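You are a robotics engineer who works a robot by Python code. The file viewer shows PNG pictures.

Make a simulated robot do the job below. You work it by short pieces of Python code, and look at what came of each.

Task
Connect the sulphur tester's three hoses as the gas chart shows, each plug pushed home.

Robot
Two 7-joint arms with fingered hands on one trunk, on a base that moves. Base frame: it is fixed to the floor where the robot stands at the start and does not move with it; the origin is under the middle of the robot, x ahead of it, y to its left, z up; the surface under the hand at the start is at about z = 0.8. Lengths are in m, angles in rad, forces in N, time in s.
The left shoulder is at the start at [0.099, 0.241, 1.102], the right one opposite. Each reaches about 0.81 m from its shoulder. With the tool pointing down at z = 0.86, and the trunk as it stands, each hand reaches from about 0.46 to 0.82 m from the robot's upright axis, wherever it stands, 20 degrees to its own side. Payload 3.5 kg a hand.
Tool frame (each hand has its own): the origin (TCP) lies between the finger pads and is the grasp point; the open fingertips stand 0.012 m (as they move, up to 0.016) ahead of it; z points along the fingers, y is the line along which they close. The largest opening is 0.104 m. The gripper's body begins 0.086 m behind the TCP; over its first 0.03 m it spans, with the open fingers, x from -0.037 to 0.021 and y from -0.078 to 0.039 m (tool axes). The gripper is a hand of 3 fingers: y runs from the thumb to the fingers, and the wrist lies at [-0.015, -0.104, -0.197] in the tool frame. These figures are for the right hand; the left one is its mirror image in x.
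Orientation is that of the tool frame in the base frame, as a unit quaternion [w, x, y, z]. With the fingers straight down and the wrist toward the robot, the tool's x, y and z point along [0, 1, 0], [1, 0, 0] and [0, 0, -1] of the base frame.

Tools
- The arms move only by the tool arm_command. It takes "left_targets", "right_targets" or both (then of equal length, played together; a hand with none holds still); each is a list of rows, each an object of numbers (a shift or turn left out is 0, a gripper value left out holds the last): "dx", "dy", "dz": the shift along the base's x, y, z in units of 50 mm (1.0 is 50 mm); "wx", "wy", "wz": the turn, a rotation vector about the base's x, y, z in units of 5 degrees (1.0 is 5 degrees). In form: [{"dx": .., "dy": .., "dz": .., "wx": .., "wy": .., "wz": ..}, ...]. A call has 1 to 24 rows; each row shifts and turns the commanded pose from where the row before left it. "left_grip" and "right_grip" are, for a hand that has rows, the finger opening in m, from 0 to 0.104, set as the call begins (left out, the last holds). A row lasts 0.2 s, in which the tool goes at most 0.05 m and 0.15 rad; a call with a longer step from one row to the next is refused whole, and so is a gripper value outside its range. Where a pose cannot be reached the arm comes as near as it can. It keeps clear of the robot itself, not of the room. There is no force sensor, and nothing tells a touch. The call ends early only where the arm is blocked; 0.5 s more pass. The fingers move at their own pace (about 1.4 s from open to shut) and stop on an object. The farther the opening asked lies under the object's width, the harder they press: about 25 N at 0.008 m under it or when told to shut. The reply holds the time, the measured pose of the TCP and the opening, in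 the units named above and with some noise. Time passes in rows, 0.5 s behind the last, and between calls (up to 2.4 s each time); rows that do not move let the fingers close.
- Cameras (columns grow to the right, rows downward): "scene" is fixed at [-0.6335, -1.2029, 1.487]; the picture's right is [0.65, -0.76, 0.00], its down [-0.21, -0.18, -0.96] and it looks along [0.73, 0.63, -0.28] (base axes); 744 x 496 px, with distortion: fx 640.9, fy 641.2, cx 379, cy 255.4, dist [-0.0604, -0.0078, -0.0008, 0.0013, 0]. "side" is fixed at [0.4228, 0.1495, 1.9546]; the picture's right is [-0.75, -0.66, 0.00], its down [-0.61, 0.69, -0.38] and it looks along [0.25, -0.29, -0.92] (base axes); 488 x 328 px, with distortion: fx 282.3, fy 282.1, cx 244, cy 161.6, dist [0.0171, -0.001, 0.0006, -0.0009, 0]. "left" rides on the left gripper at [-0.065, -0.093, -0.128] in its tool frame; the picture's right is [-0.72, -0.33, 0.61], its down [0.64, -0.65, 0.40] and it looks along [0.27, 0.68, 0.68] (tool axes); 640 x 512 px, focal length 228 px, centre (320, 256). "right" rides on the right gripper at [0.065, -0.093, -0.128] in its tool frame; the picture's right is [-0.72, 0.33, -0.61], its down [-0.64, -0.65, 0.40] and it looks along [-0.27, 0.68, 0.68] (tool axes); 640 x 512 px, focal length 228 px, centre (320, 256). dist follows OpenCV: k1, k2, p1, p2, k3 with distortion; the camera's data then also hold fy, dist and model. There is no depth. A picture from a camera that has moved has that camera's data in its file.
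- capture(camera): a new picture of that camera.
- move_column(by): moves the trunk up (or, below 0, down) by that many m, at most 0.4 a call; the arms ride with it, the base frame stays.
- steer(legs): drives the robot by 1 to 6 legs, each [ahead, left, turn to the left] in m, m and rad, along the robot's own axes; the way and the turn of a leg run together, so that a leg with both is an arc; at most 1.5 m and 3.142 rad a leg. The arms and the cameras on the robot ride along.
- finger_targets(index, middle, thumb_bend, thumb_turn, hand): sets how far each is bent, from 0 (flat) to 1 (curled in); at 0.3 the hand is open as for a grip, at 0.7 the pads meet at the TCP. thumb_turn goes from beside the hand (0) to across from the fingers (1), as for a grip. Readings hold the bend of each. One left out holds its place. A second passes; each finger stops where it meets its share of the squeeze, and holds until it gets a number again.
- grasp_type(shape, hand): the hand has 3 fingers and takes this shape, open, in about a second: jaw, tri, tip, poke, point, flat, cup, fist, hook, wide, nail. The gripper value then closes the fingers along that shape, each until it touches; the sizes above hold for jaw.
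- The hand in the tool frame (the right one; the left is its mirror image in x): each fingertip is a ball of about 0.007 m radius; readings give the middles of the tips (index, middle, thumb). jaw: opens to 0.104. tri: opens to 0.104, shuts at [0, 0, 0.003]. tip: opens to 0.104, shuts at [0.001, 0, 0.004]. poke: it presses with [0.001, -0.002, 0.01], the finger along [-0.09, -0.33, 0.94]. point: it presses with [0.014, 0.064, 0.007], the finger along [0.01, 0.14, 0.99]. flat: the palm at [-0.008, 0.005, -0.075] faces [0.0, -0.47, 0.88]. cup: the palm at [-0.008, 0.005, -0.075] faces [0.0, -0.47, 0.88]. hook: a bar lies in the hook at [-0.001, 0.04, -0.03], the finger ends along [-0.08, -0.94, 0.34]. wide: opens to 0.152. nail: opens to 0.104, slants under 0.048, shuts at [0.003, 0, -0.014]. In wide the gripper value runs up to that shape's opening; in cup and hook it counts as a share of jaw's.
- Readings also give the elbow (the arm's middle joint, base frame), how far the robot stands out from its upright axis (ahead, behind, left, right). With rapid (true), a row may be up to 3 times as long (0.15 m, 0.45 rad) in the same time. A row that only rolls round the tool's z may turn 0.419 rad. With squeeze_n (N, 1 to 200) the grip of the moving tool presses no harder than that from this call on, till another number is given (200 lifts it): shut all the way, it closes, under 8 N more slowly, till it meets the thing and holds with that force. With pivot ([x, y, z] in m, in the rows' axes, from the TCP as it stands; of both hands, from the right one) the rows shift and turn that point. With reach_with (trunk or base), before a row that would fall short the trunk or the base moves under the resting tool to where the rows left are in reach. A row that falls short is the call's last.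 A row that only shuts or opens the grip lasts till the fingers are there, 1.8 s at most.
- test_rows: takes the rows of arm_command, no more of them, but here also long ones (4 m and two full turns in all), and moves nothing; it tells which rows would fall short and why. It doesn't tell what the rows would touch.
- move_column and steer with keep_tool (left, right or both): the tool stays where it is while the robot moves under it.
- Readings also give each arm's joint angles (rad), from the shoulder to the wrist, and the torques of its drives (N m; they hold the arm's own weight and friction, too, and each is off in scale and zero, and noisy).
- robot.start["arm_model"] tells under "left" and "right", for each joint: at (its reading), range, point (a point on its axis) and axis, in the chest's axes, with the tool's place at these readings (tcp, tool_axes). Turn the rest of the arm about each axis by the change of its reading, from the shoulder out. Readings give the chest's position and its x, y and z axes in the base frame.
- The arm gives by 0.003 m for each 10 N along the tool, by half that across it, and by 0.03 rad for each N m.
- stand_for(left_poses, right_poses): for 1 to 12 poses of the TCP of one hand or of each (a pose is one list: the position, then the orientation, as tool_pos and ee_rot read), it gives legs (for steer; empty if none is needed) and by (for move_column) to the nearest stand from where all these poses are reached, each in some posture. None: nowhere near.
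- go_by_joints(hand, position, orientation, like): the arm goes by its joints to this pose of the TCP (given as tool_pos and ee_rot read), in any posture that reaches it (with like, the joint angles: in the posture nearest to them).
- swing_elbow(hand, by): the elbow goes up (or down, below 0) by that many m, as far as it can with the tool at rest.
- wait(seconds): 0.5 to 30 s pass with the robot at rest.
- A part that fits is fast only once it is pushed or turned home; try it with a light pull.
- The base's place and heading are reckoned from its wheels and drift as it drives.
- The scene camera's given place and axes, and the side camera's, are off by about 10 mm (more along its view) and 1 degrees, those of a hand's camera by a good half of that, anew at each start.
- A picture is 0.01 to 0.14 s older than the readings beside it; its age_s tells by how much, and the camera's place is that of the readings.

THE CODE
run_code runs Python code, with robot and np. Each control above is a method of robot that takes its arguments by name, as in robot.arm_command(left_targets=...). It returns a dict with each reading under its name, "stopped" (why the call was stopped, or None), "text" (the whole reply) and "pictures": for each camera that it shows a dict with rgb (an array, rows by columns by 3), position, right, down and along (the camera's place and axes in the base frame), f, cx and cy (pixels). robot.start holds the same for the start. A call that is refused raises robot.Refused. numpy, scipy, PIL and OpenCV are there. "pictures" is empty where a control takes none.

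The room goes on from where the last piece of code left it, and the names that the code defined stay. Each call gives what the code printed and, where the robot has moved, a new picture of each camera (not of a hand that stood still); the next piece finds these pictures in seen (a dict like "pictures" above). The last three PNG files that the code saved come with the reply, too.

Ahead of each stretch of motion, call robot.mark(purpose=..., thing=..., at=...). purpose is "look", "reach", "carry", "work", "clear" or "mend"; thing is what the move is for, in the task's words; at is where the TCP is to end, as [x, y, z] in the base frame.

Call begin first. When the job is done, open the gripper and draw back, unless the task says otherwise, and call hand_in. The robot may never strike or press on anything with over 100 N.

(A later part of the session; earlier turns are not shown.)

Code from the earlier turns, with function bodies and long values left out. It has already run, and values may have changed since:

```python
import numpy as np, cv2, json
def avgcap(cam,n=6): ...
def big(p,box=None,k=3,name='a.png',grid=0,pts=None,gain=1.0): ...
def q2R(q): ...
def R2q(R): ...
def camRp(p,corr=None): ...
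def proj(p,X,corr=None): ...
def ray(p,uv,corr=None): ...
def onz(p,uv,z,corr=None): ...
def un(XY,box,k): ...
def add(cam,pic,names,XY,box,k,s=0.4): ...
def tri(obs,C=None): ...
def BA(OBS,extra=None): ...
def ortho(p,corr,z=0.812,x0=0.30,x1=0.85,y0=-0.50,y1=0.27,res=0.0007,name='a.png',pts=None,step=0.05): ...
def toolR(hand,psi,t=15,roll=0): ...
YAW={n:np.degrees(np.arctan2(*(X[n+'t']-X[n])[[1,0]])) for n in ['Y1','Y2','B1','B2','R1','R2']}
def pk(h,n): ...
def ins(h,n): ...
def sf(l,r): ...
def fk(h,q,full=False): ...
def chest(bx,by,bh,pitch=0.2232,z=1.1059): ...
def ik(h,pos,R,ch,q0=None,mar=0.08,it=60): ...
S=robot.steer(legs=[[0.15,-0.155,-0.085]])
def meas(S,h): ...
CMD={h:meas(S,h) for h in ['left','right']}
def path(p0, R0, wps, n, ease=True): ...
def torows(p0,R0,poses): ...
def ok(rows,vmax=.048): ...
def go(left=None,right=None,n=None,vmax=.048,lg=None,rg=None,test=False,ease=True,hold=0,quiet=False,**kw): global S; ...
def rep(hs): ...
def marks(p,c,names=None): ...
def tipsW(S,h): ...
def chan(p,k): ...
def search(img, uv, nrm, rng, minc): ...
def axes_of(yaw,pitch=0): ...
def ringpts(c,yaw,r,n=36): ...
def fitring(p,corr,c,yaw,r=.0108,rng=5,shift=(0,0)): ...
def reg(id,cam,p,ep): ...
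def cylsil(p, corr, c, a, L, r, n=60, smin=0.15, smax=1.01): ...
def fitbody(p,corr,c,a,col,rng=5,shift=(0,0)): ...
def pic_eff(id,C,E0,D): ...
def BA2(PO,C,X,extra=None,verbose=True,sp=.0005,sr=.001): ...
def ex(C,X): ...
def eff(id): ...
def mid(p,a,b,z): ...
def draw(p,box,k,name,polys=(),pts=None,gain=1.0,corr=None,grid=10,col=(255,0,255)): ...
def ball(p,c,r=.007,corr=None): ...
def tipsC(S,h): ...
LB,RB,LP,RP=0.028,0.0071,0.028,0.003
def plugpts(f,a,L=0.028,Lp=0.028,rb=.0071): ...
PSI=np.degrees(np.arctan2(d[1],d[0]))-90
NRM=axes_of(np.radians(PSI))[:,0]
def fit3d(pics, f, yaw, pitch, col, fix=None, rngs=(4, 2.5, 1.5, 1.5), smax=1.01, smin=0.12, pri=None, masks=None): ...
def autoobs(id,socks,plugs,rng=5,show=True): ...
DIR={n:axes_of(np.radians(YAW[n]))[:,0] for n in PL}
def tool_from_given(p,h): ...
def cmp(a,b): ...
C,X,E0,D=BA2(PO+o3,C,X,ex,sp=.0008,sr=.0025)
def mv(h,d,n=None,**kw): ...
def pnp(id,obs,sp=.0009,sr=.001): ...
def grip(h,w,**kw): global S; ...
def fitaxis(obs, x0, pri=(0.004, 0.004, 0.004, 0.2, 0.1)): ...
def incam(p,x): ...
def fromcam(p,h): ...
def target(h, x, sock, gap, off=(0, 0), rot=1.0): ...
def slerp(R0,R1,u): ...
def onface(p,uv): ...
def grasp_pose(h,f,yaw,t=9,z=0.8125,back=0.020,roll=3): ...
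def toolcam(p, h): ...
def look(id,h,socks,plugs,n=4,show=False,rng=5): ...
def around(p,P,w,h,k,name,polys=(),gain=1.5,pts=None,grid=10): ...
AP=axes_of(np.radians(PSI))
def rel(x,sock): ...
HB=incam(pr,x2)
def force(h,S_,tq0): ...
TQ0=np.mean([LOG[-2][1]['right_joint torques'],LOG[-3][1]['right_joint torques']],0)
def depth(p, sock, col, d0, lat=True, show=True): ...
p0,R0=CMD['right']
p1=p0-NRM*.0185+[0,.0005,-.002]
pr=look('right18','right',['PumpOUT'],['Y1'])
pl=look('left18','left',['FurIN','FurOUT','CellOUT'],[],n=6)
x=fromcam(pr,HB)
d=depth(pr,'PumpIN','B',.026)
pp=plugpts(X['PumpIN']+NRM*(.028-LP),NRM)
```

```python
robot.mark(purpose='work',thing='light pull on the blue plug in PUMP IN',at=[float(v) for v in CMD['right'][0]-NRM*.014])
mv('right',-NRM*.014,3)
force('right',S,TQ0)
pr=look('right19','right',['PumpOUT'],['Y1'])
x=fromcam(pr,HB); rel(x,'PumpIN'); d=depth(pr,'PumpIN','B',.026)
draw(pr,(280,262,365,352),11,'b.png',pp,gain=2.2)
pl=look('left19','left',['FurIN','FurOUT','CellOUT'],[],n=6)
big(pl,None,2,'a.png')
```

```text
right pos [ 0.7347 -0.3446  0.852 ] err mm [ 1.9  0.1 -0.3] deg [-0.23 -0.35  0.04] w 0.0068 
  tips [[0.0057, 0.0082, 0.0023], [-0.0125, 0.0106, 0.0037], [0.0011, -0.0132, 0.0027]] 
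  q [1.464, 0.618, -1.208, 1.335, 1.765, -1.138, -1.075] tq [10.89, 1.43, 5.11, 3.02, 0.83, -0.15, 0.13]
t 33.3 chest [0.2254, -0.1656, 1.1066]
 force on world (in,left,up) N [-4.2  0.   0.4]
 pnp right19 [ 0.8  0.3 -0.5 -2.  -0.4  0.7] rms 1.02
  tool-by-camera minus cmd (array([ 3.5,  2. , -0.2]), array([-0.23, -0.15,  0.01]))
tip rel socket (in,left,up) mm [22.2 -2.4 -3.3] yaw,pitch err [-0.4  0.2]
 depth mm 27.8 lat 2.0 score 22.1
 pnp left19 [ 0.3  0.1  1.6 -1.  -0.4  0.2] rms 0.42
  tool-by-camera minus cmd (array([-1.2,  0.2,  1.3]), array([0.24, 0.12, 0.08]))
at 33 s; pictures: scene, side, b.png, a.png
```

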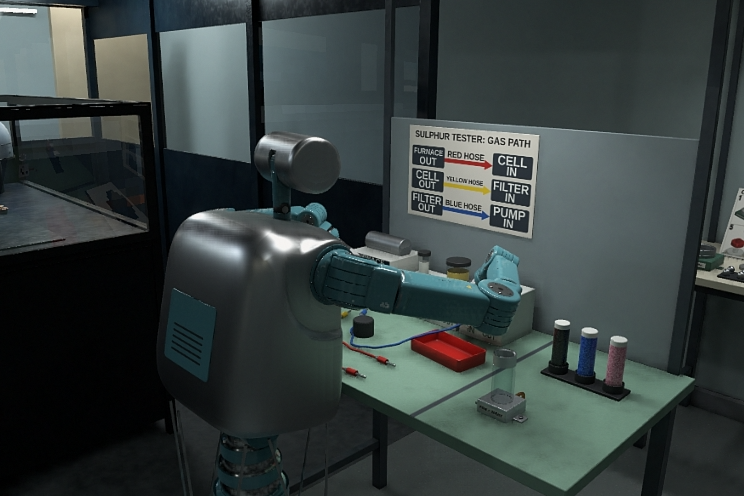

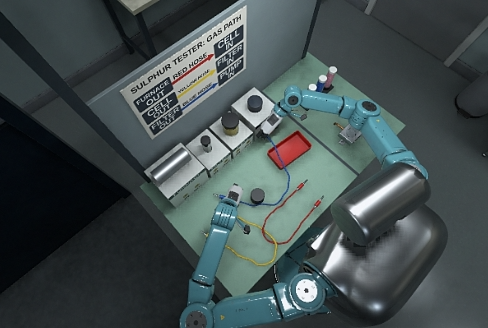

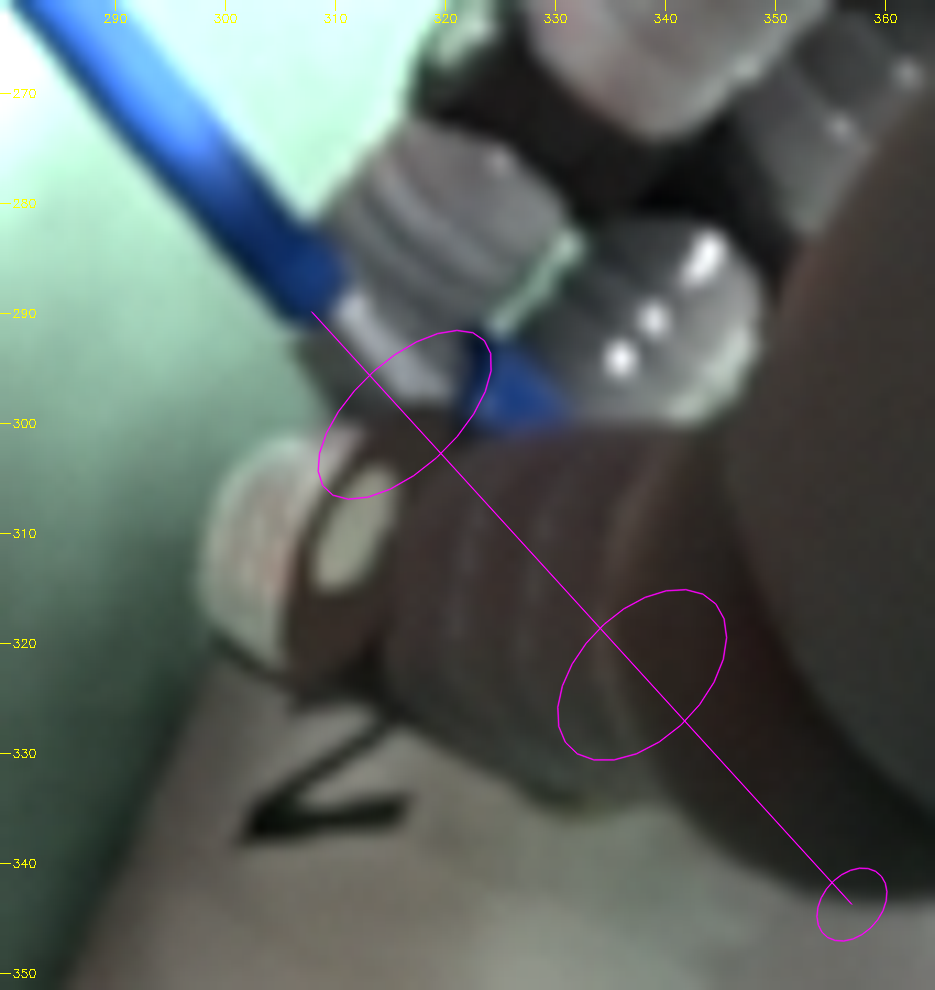

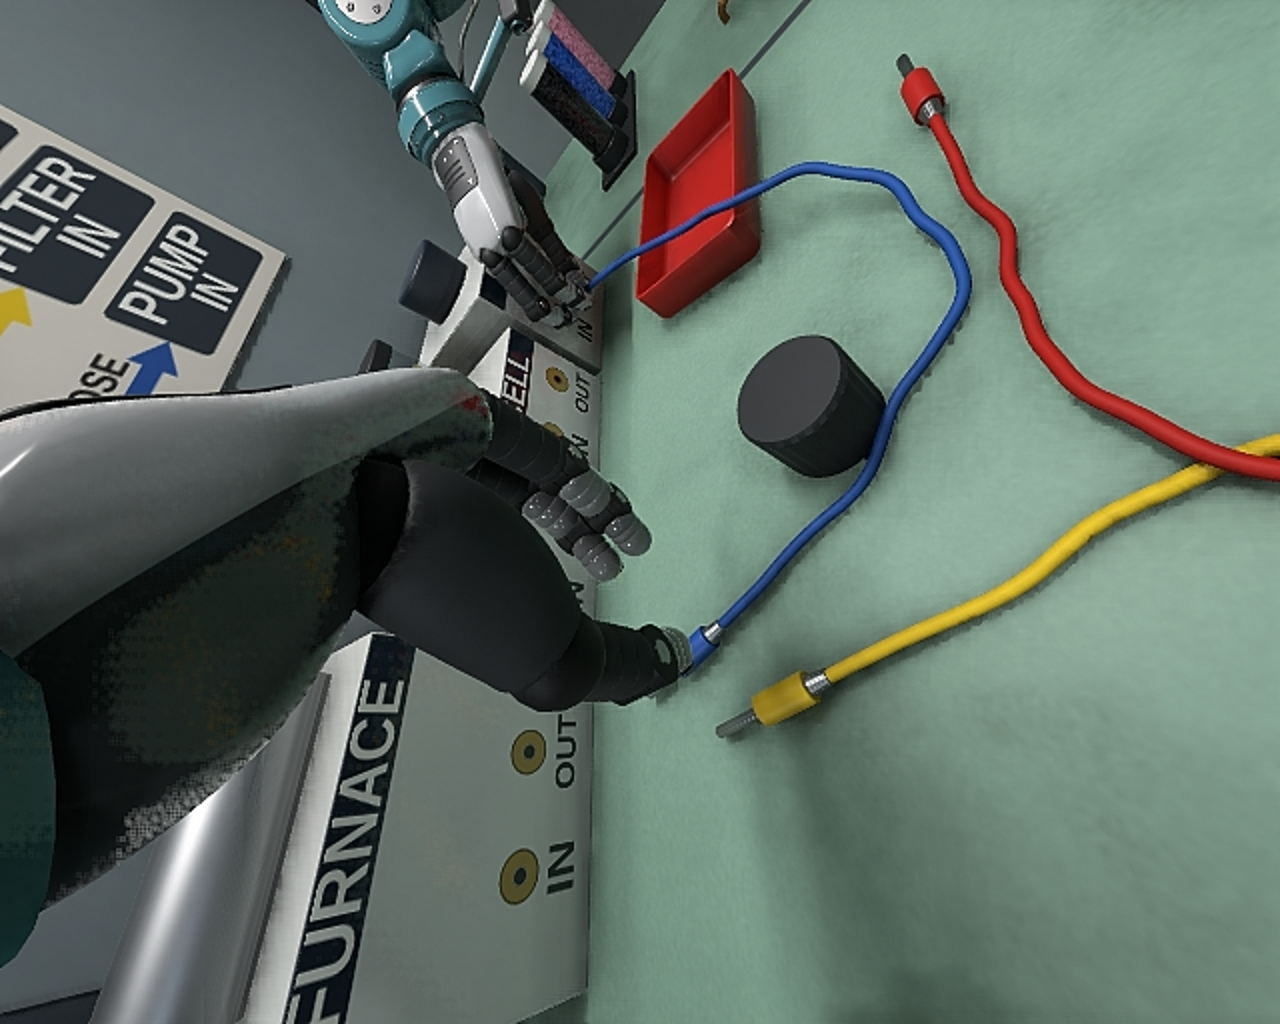

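```python
x1,sd,k=fit3d([pl,pr],X['B1f']+[0.004,0.002,0],np.radians(22),0,'B',rngs=(5,3,2,1.5,1.5),pri=[.01,.01,.0005,.3,.02]); print('B1',x1[:3],np.degrees(x1[3:]),sd,k)
x2,sd,k=fit3d([pl,pr],X['Y2f'],np.radians(13),0,'Y',pri=[.01,.01,.002,.3,.02]); print('Y2',x2[:3],np.degrees(x2[3:]),sd,k)
def circ(c,r): 
    ph=np.arange(41)*2*np.pi/40; return np.array(c)+r*np.c_[np.cos(ph),np.sin(ph),0*ph]
print('puck',onz(pl,un((795,390),(0,0),2),.8496),X['puck'])
pp=plugpts(x1[:3],axes_of(*x1[3:])[:,0])+plugpts(x2[:3],axes_of(*x2[3:])[:,0])+[circ(X['puck'],.0265)]
draw(pl,(320,150,470,390),4,'a.png',pp,gain=1.3)
draw(pr,(230,30,380,170),7,'b.png',pp,gain=1.3)
```

```text
B1 [ 0.6919 -0.0192  0.8156] [25.8507 -0.8311] [0.0003 0.0003 0.0002 0.0355 0.0222] [25, 25]
Y2 [0.6534 0.0153 0.8154] [13.8361 -0.2481] [0.0002 0.0001 0.0002 0.0082 0.0124] [44, 44]
puck [ 0.58   -0.1135  0.8496] [ 0.5779 -0.1077  0.8496]
at 33 s; pictures: a.png, b.png
```

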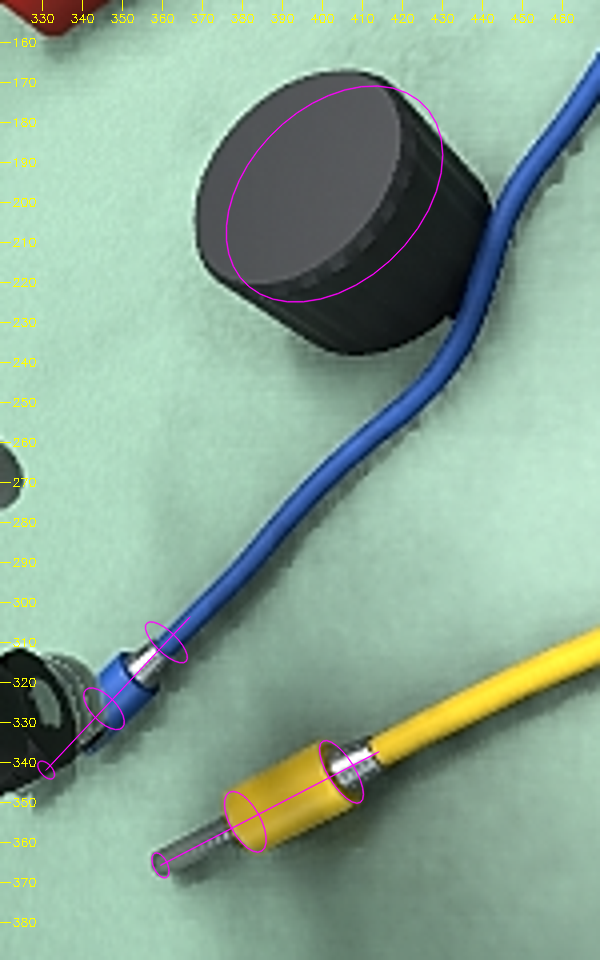

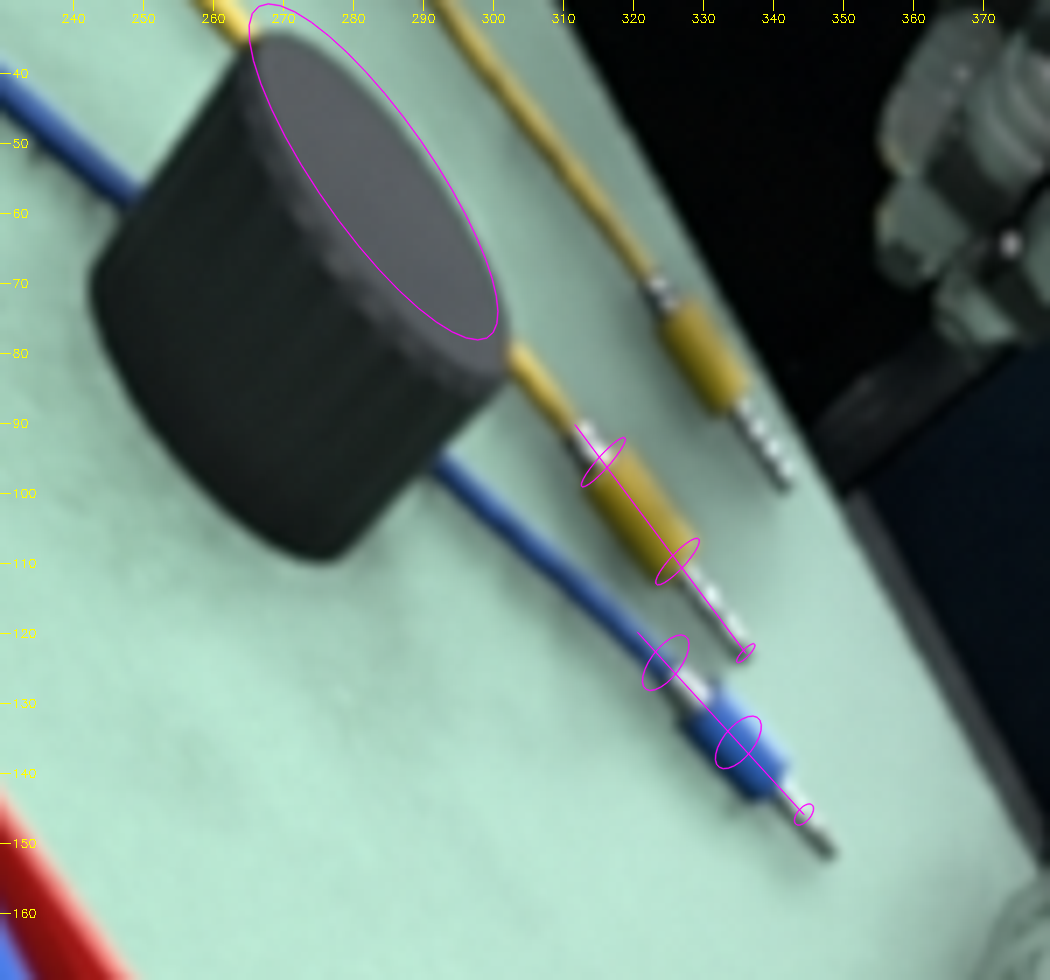

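```python
x1,sd,k=fit3d([pl,pr],np.array([.7045,-.013,.8148]),np.radians(26),0,'B',rngs=(2.5,2,1.5,1.5),pri=[.01,.01,.0005,.3,.02]); print('B1',x1[:3],np.degrees(x1[3:]),sd,k)
def setplug(n,x): X[n+'f']=np.array(x[:3]); YAW[n]=np.degrees(x[3]); DIR[n]=axes_of(x[3])[:,0]
setplug('B1',x1); setplug('Y2',x2); X['Y2f'][2]=.8147
robot.mark(purpose='clear',thing='blue hose plug in PUMP IN',at=[0.725,-0.355,0.915])
grip('right',0.03)
gp=grasp_pose('left',X['B1f'],YAW['B1'],z=.8118,back=.0246)
robot.mark(purpose='reach',thing='second blue hose plug',at=[float(v) for v in gp[0]])
p0,R0=CMD['right']
go(left=[(gp[0]+[-.008,0,.055],gp[1]),(gp[0]+[0,0,.03],gp[1])],right=[(p0+[-.002,0,.025],R0),(np.array([.722,-.355,.912]),toolR('right',-10,9))],n=5,lg=0.028)
pr=look('right20','right',['PumpOUT','CellOUT','CellIN','FilOUT','FilIN'],['Y1'],show=True)
pl=look('left20','left',['FurIN','FurOUT','CellOUT','CellIN'],['Y2'],n=6,show=True)
x1,sd,k=fit3d([pl,pr],X['B1f'],np.radians(YAW['B1']),0,'B',rngs=(2.5,2,1.5,1.5),pri=[.01,.01,.0005,.3,.02]); print('B1',x1[:3],np.degrees(x1[3:]),sd,k)
pp=plugpts(x1[:3],axes_of(*x1[3:])[:,0]); pq=plugpts(X['PumpIN'],NRM)
around(pl,x1[:3],50,50,9,'a.png',pp)
around(pr,X['PumpIN']-NRM*.015,50,50,9,'b.png',pq)
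around(pl,X['PumpIN']-NRM*.015,25,25,18,'c.png',pq)
```

```text
B1 [ 0.7039 -0.013   0.8151] [26.7339 -1.3943] [0.0003 0.0003 0.0002 0.0169 0.0137] [22, 43]
right pos [ 0.7332 -0.3458  0.8529] err mm [ 0.4 -1.1  0.6] deg [-0.08 -0.12 -0.17] w 0.0308 
  tips [[0.0064, 0.0218, 0.0042], [-0.0115, 0.0213, 0.004], [-0.0001, -0.0232, 0.0027]] 
  q [1.463, 0.62, -1.21, 1.339, 1.766, -1.138, -1.072] tq [12.4, 1.6, 5.55, 1.95, 0.4, 0.42, -0.08]
t 34.3 chest [0.2249, -0.1653, 1.1059]
left pos [ 0.6822 -0.0245  0.8418] err mm [ 0.3 -0.4  0. ] deg [-0.12  0.13  0.06] w 0.0268 
  tips [[-0.006, 0.0211, 0.0044], [0.0112, 0.0212, 0.004], [0.0002, -0.0218, 0.0028]] 
  q [1.367, 1.031, -1.286, 2.025, 1.222, -0.881, -0.058] tq [10.41, 3.55, 7.52, 0.64, 0.0, 0.57, 0.02]
right pos [ 0.722  -0.3556  0.912 ] err mm [ 0.  -0.6  0. ] deg [-0.15 -0.08  0.09] w 0.0307 
  tips [[0.0064, 0.0218, 0.0042], [-0.0115, 0.0213, 0.004], [-0.0001, -0.0232, 0.0027]] 
  q [1.595, 0.679, -1.23, 1.463, 1.738, -1.199, -0.836] tq [11.76, 0.57, 5.87, 1.22, 0.33, 0.52, -0.11]
t 36.0 chest [0.2251, -0.1654, 1.1058]
  right20 PumpOUT [277.9 386.8] 1.00 0.08 [0.2 1.4]
  right20 CellIN [336.6 232. ] 1.00 0.18 [0.4 0.5]
  right20 FilOUT [347.3 203.9] 1.00 0.19 [0.5 0.5]
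  right20 FilIN [354.5 184.9] 1.00 0.22 [0.5 0.5]
  right20 Y1 [311.5  84.8] 1.00 0.15 [ 0.85  0.57  0.   -0.47]
 pnp right20 [-0.1  0.8 -0.5 -0.3  0.2  1.6] rms 0.62
  tool-by-camera minus cmd (array([ 2.2,  1.4, -0.9]), array([-0.11,  0.16,  0.12]))
  left20 FurIN [208.6 447.2] 1.00 0.13 [ 2.5 -2.3]
  left20 FurOUT [227.  365.9] 1.00 0.07 [ 1.9 -1.1]
  left20 CellOUT [276.8 145.2] 1.00 0.13 [0.4 0.6]
  left20 CellIN [269.7 176.7] 1.00 0.06 [0.6 0.5]
  left20 Y2 [381.8 356. ] 1.00 0.07 [-0.69 -1.52 -0.   -0.01]
 pnp left20 [-1.3  0.8  1.8  2.  -0.9  0.3] rms 0.83
  tool-by-camera minus cmd (array([-1.5,  0.7,  0.9]), array([-0.2 ,  0.13,  0.15]))
B1 [ 0.7032 -0.0153  0.8144] [22.9417  0.1786] [0.0003 0.0003 0.0002 0.0182 0.0134] [22, 43]
at 36 s; pictures: scene, right, left, side, a.png, b.png, c.png
```

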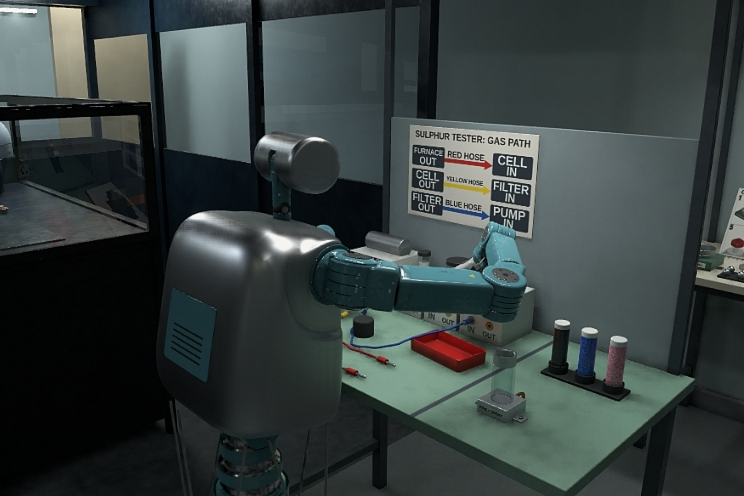

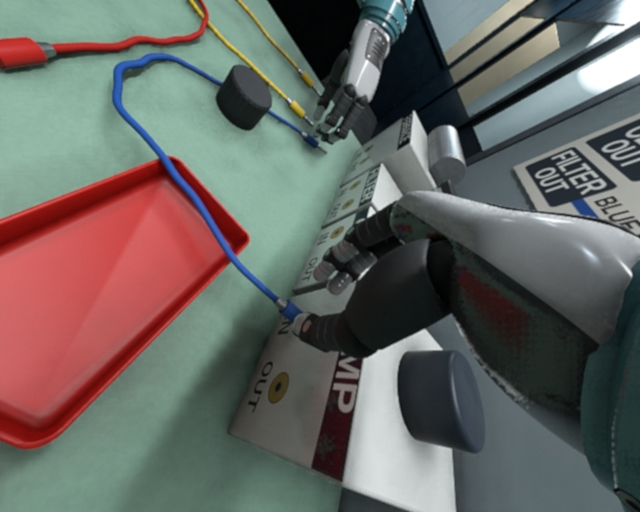

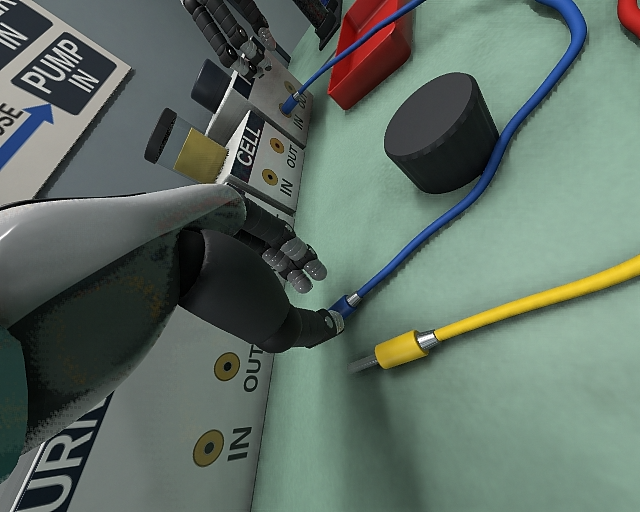

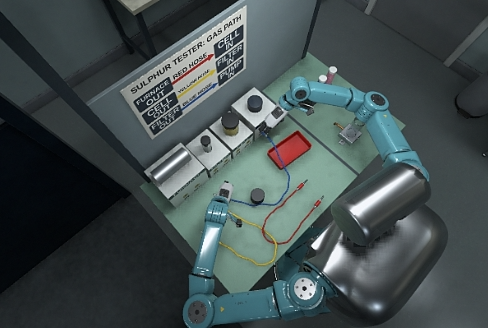

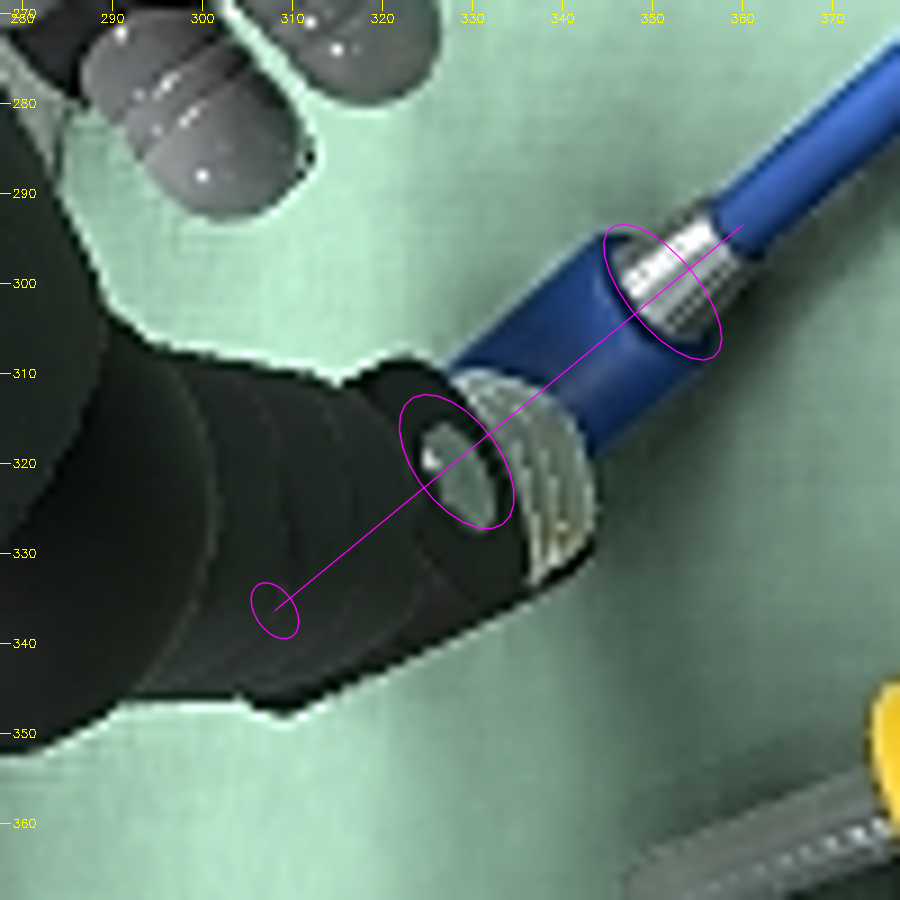

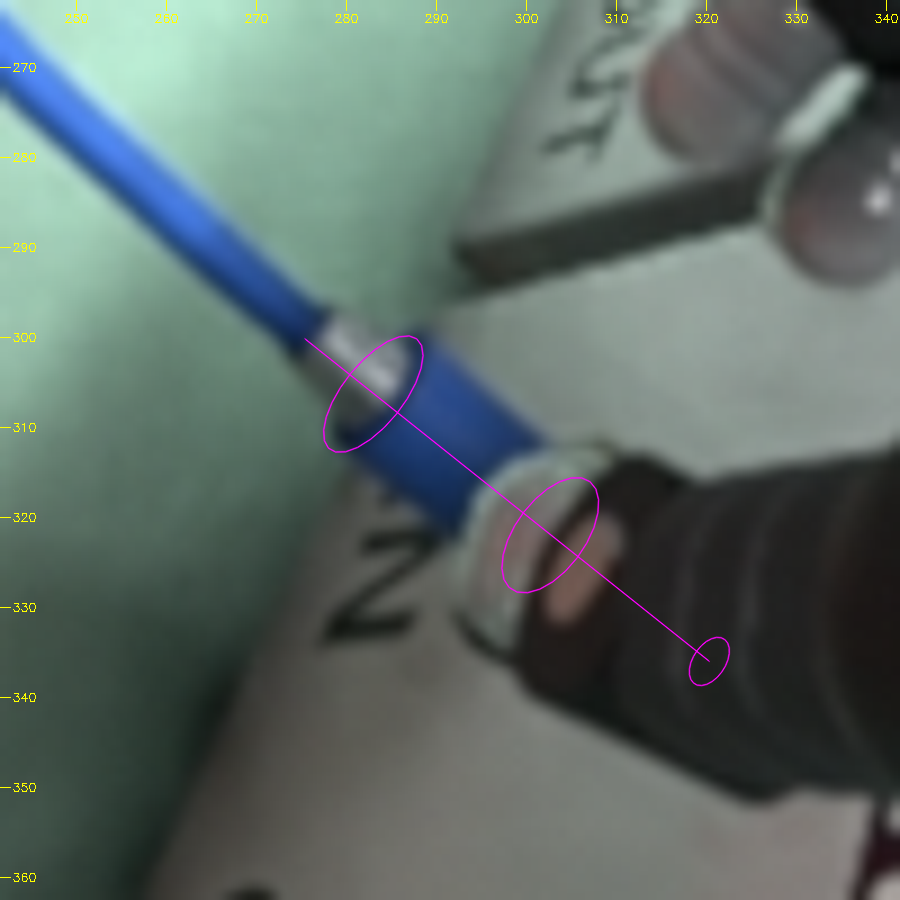

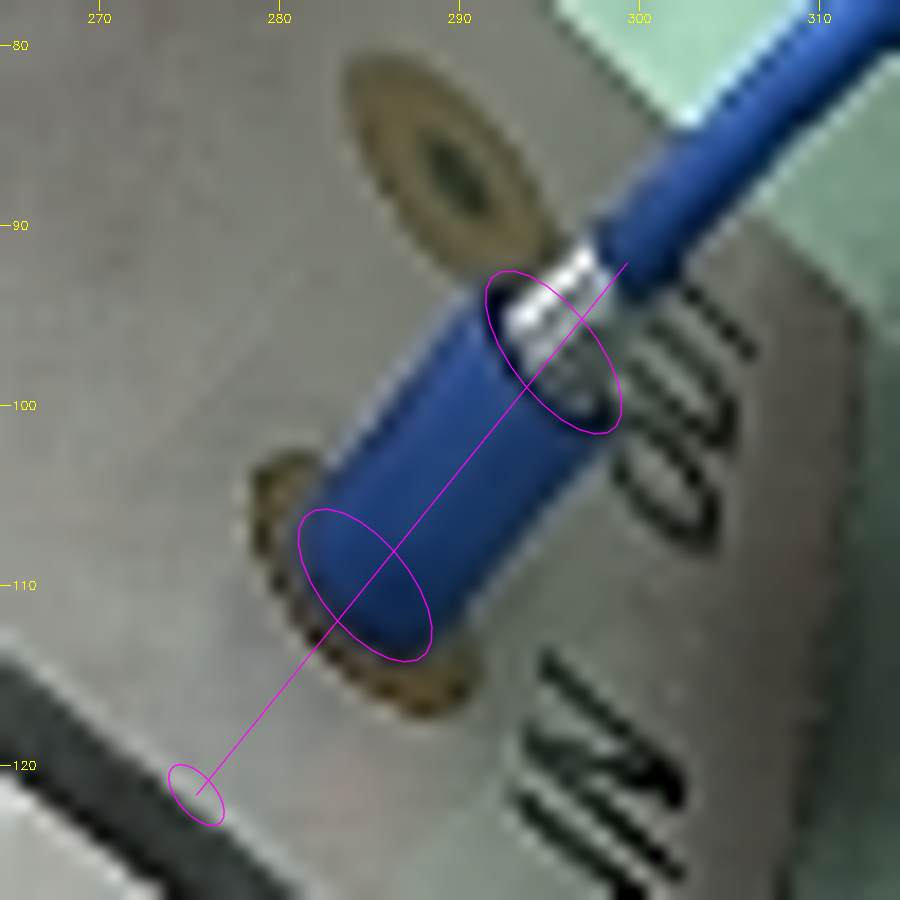

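```python
setplug('B1',np.r_[.7038,-.0150,.8146,np.radians(24),0])
TQL=np.array(S['left_joint torques'])
gp=grasp_pose('left',X['B1f'],YAW['B1'],z=.8120,back=.0243)
go(left=[gp],n=3); force('left',S,TQL)
pl=look('left21','left',['FurIN','FurOUT','CellOUT','CellIN'],['Y2'])
pp=plugpts(X['B1f'],DIR['B1'])
draw(pl,(275,255,370,355),9,'a.png',pp,gain=1.8)
grip('left',0.0,squeeze_n=9); force('left',S,TQL)
pl=look('left22','left',['FurIN','FurOUT','CellOUT','CellIN'],['Y2'])
pr=look('right22','right',['PumpOUT','CellIN','FilOUT','FilIN'],['Y1'],n=8)
draw(pl,(275,255,370,355),9,'b.png',pp,gain=1.8)
around(pr,X['B1f'],28,28,16,'c.png',pp)
```

```text
left pos [ 0.6806 -0.0248  0.8145] err mm [-1.   0.1  2.5] deg [-0.11 -0.    0.2 ] w 0.0271 
  tips [[-0.006, 0.0211, 0.0044], [0.0112, 0.0212, 0.004], [0.0002, -0.0218, 0.0028]] 
  q [1.314, 1.018, -1.309, 1.979, 1.225, -0.817, -0.147] tq [9.04, 2.8, 5.86, 0.3, -0.01, 0.26, -0.01]
t 36.9 chest [0.2246, -0.1654, 1.1059]
 force on world (in,left,up) N [ 0.8 -1.2 -4.7]
 pnp left21 [-0.7  0.4 -0.4 -1.4  0.  -0.2] rms 0.45
  tool-by-camera minus cmd (array([-2. ,  0.6,  3. ]), array([-0.15,  0.14,  0.28]))
left pos [ 0.6807 -0.0246  0.8142] err mm [-0.9  0.3  2.2] deg [-0.11 -0.    0.2 ] w 0.0066 
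  tips [[-0.0053, 0.0088, 0.0037], [0.0103, 0.01, 0.0039], [0.0016, -0.0132, 0.0028]] 
  q [1.316, 1.018, -1.309, 1.979, 1.223, -0.819, -0.145] tq [8.49, 3.2, 6.07, 0.8, 0.05, 0.56, 0.05]
t 38.2 chest [0.2248, -0.1653, 1.1058]
 force on world (in,left,up) N [ 0.8 -2.  -4.3]
 pnp left22 [-0.7  0.4 -0.4 -1.2 -0.  -0.3] rms 0.39
  tool-by-camera minus cmd (array([-1.9,  0.8,  2.8]), array([-0.08,  0.14,  0.27]))
 pnp right22 [-0.1  0.7 -0.5 -0.1  0.4  1.5] rms 0.47
  tool-by-camera minus cmd (array([ 2. ,  1.7, -0.9]), array([-0.08,  0.15,  0.14]))
at 38 s; pictures: scene, left, side, a.png, b.png, c.png
```

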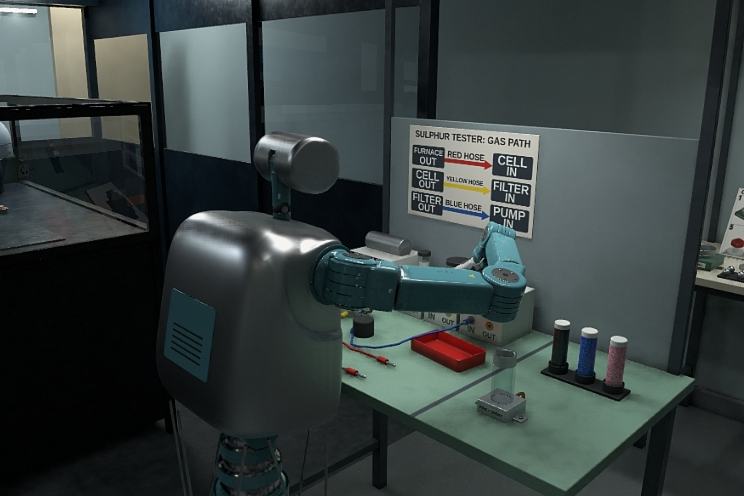

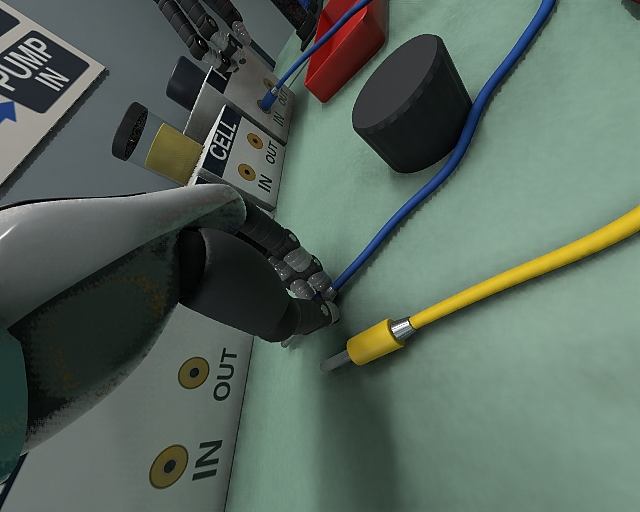

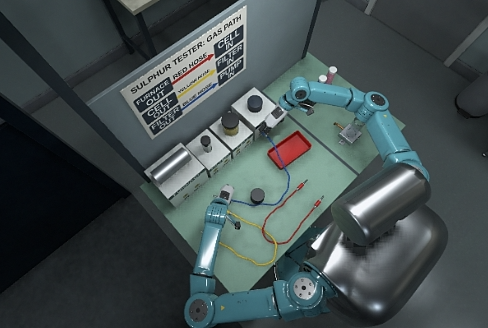

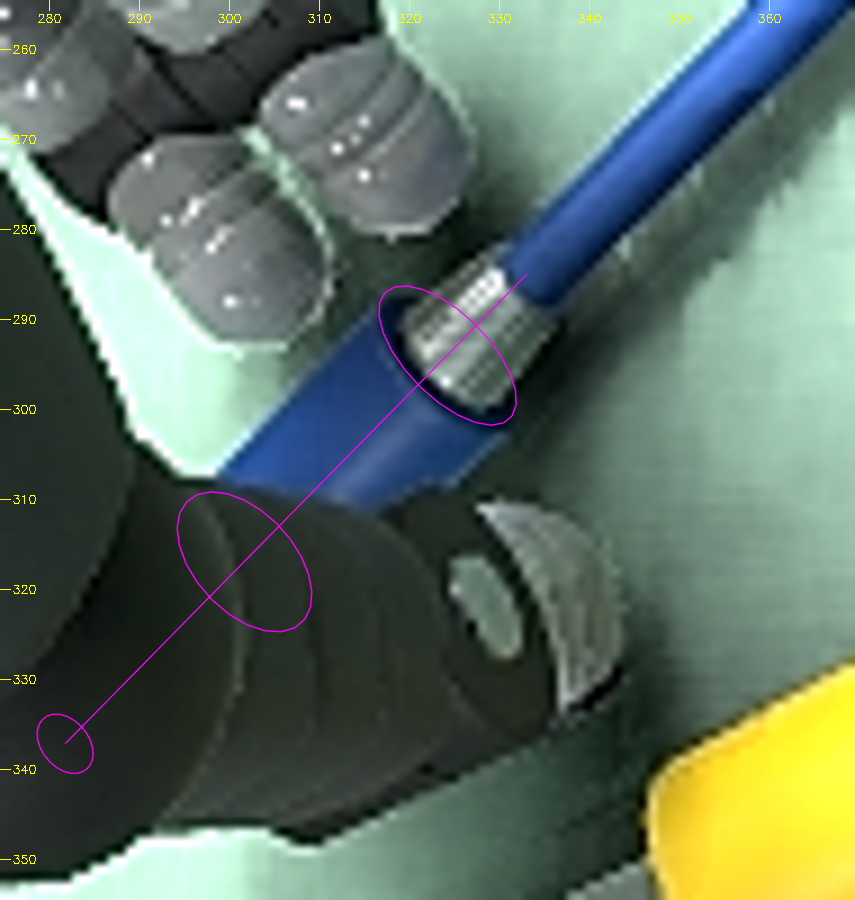

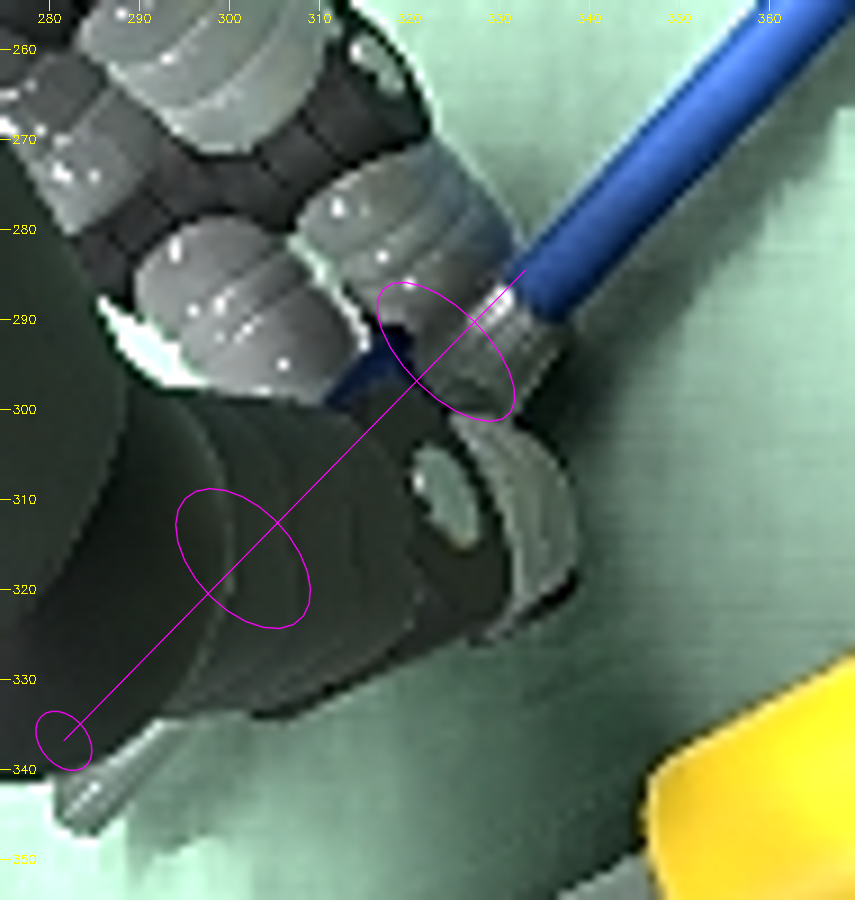

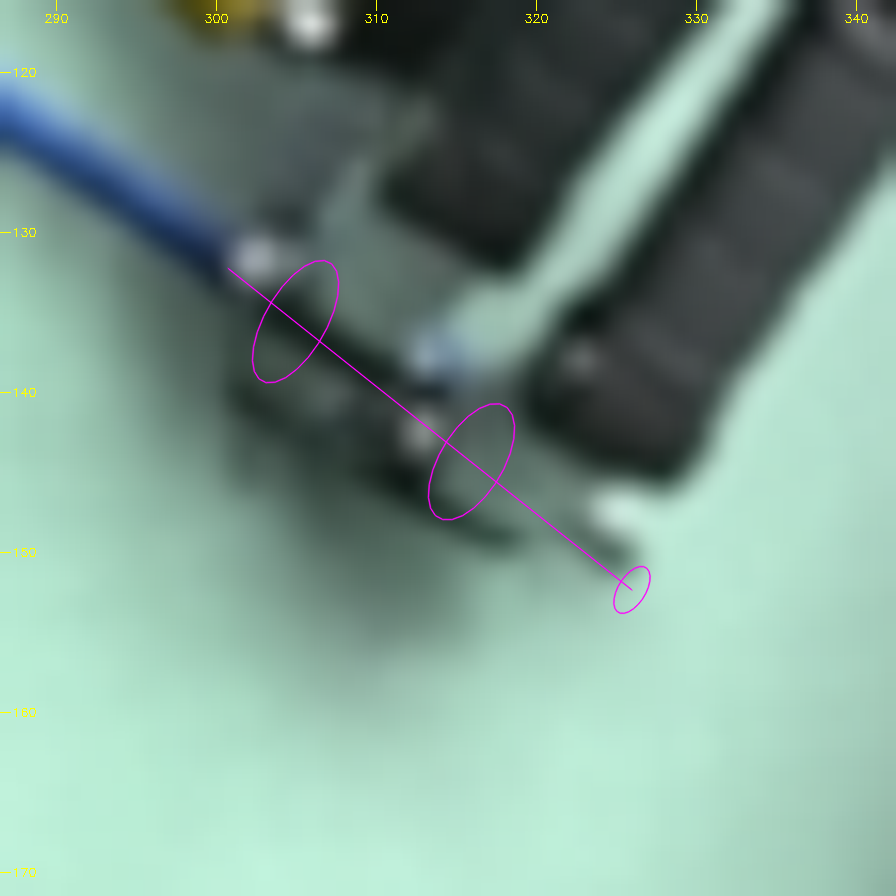

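```python
robot.mark(purpose='carry',thing='blue hose plug to FILTER OUT',at=[0.716,-0.133,0.857])
mv('left',[-.006,-.002,.036],4)
pl=look('left23','left',['FurIN','FurOUT','CellOUT','CellIN'],['Y2'])
pr=look('right23','right',['PumpOUT','CellIN','FilOUT','FilIN'],['Y1'],n=8)
draw(pl,(270,265,360,355),10,'b.png',[],gain=1.8,grid=5)
around(pr,X['B1f']+[-.006,0,.034],28,28,16,'c.png',[],grid=5)
```

```text
left pos [ 0.6735 -0.027   0.8474] err mm [-2.1 -0.1 -0.6] deg [-0.11 -0.    0.2 ] w 0.0058 
  tips [[-0.0059, 0.0088, 0.005], [0.0103, 0.01, 0.0039], [0.0016, -0.0132, 0.0028]] 
  q [1.403, 1.04, -1.309, 2.04, 1.272, -0.878, -0.101] tq [10.75, 3.3, 7.97, 0.77, 0.03, 0.52, 0.04]
t 39.5 chest [0.2247, -0.1663, 1.1052]
 pnp left23 [-0.4 -0.6  0.7 -0.2 -0.5  0.8] rms 0.62
  tool-by-camera minus cmd (array([-1.8,  0.4,  0.9]), array([-0.16,  0.15,  0.24]))
 pnp right23 [-0.2  0.8 -0.5 -0.3  0.2  1.5] rms 0.56
  tool-by-camera minus cmd (array([ 2.2,  1.5, -0.9]), array([-0.08,  0.15,  0.13]))
at 40 s; pictures: scene, left, side, b.png, c.png
```

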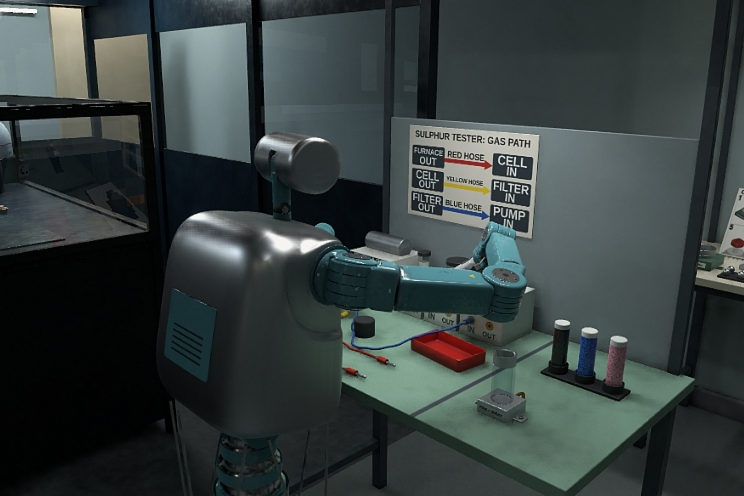

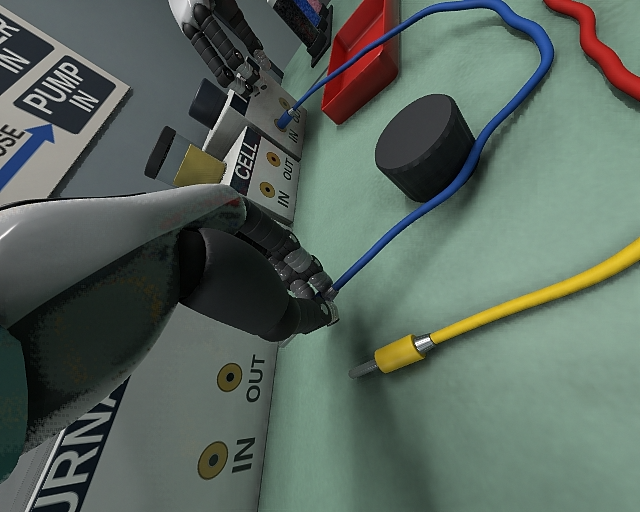

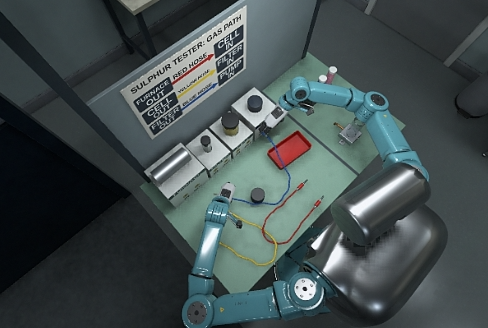

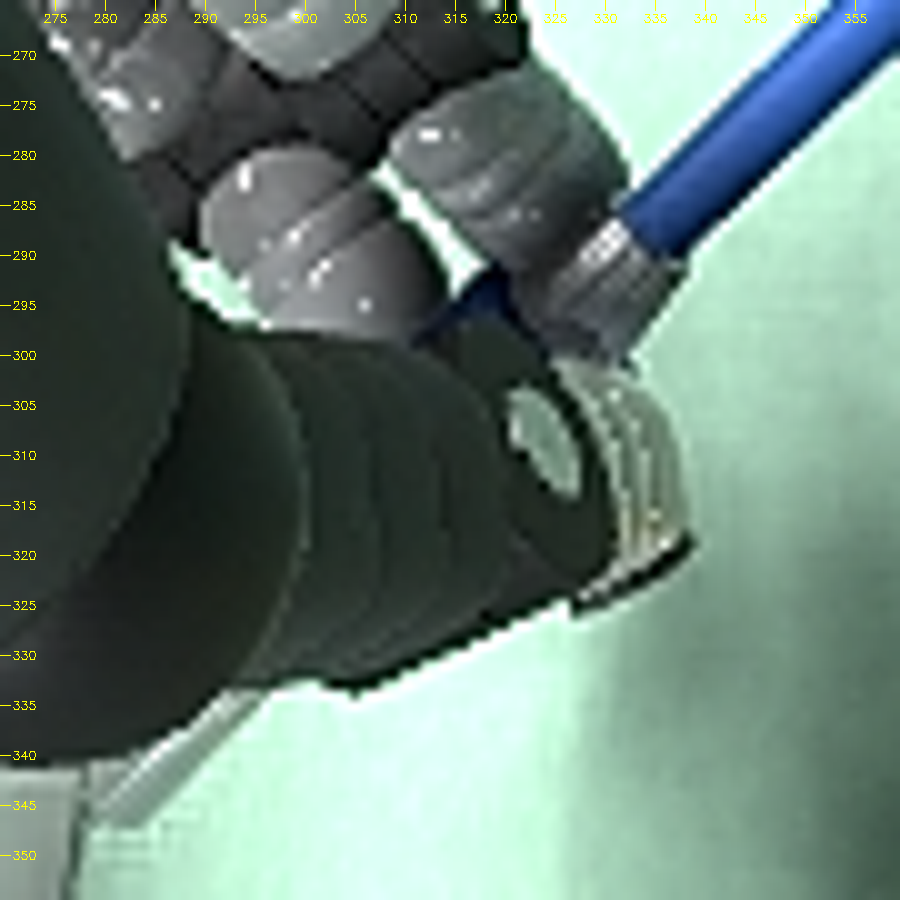

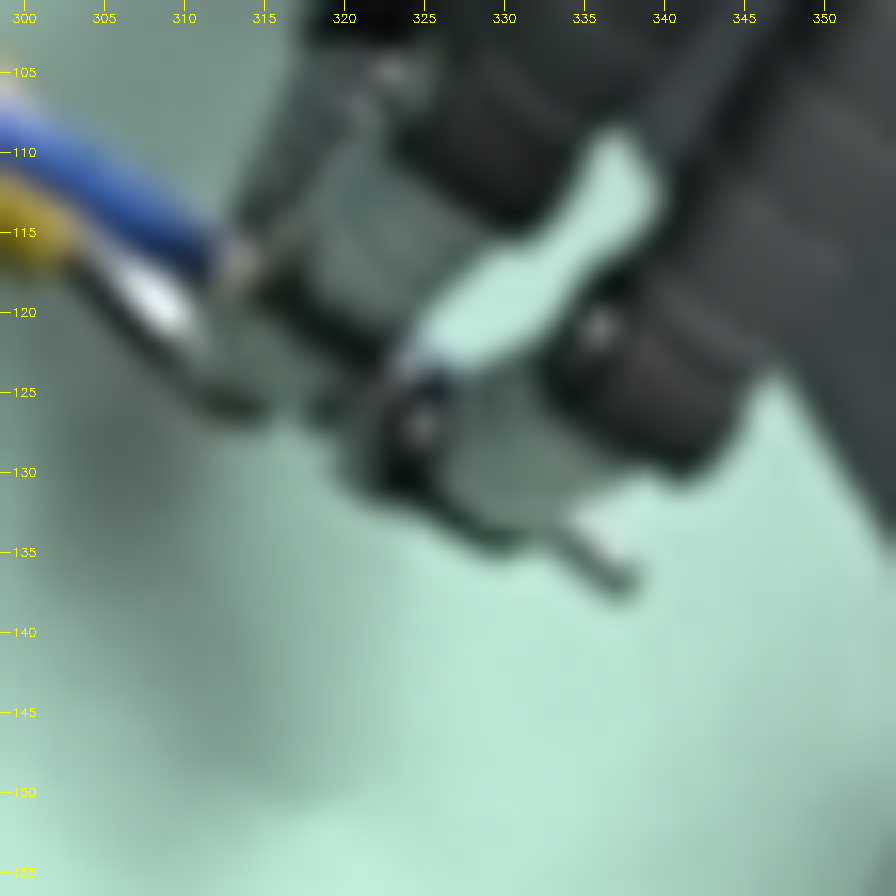

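```python
x=fitaxis([(pl,LP,(282.2,344.2),.4,1.0),(pl,.014,(292.3,334.8),.5,5),(pl,-.038,(335,287.6),.4,1),(pr,LP,(338.0,136.6),.3,.6),(pr,-.038,(312,116.8),.4,1.5)],np.r_[X['B1f']+[-.008,0,.034],np.radians([29,0])])
HB=incam(pl,x)
tg=target('left',x,'FilOUT',.011); print(tg[0])
p0,R0=CMD['left']
wps=[(np.array([.645,-.04,.935]),slerp(R0,tg[1],.2)),(np.array([.638,-.11,.962]),slerp(R0,tg[1],.55)),(np.array([.672,-.158,.925]),slerp(R0,tg[1],.85)),(tg[0]+[-.012,-.008,.014],tg[1]),tg]
go(left=wps,test=True)
go(left=wps,n=16)
pl=look('left24','left',['FurIN','FurOUT','FilIN'],['Y2'],show=True)
pr=look('right24','right',['PumpOUT','CellIN','FilOUT','FilIN'],['Y1'],n=8,show=True)
x=fromcam(pl,HB); rel(x,'FilOUT'); pp=plugpts(x[:3],axes_of(*x[3:])[:,0])
draw(pl,(255,270,350,365),10,'a.png',pp+[ringpts(X['FilOUT'],np.radians(PSI),.011)],gain=1.5,grid=5,pts=[X['FilOUT']])
around(pr,x[:3]+NRM*.01,25,25,18,'b.png',pp,grid=5,pts=[X['FilOUT']])
```

```text
front [ 0.6959 -0.0125  0.8488] tip [0.7205 0.0008 0.8498] yaw,pitch [28.3  2. ] sd [0.5 0.3 0.3 0.5 0.5] res [-0.7  0.8  1.5 -0.1 -0.1  0.1  0.5 -1.1  0.1 -0.7]
[ 0.7165 -0.1362  0.8563]
10 every row is in reach
left fingertips at the last pose, as now bent (base frame): [[0.709, -0.143, 0.851], [0.725, -0.148, 0.854], [0.719, -0.122, 0.853]]
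left pos [ 0.7152 -0.1363  0.855 ] err mm [-1.3 -0.1 -1.3] deg [0.02 0.05 0.27] w 0.0047 
  tips [[-0.0059, 0.0088, 0.005], [0.0103, 0.01, 0.0039], [0.0008, -0.0125, 0.0026]] 
  q [1.475, 0.56, -1.251, 1.454, 1.74, -1.124, -0.922] tq [14.14, 1.74, 7.29, 1.09, 0.42, 0.43, 0.07]
t 43.1 chest [0.2237, -0.166, 1.1064]
  left24 FilIN [290.8 444.9] 1.00 0.07 [ 0.6 -0.8]
 pnp left24 [ 0.3  0.2  0.3  0.  -0.1  0.1] rms 0.03
  tool-by-camera minus cmd (array([-1.4, -0.2, -0.5]), array([0.11, 0.23, 0.29]))
  right24 PumpOUT [278.  386.9] 1.00 0.08 [0.2 1.4]
  right24 CellIN [336.7 231.9] 1.00 0.15 [0.4 0.5]
  right24 FilOUT [347.3 203.8] 1.00 0.17 [0.5 0.4]
  right24 FilIN [354.6 184.8] 1.00 0.25 [0.5 0.4]
  right24 Y1 [311.6  84.6] 1.00 0.13 [ 0.87  0.4   0.01 -0.47]
 pnp right24 [-0.1  0.8 -0.5 -0.4  0.1  1.4] rms 0.61
  tool-by-camera minus cmd (array([ 2.3,  1.5, -1.2]), array([-0.09,  0.17,  0.12]))
tip rel socket (in,left,up) mm [-10.9  -1.5  -1.5] yaw,pitch err [ 0. -0.]
at 43 s; pictures: scene, left, side, a.png, b.png
```

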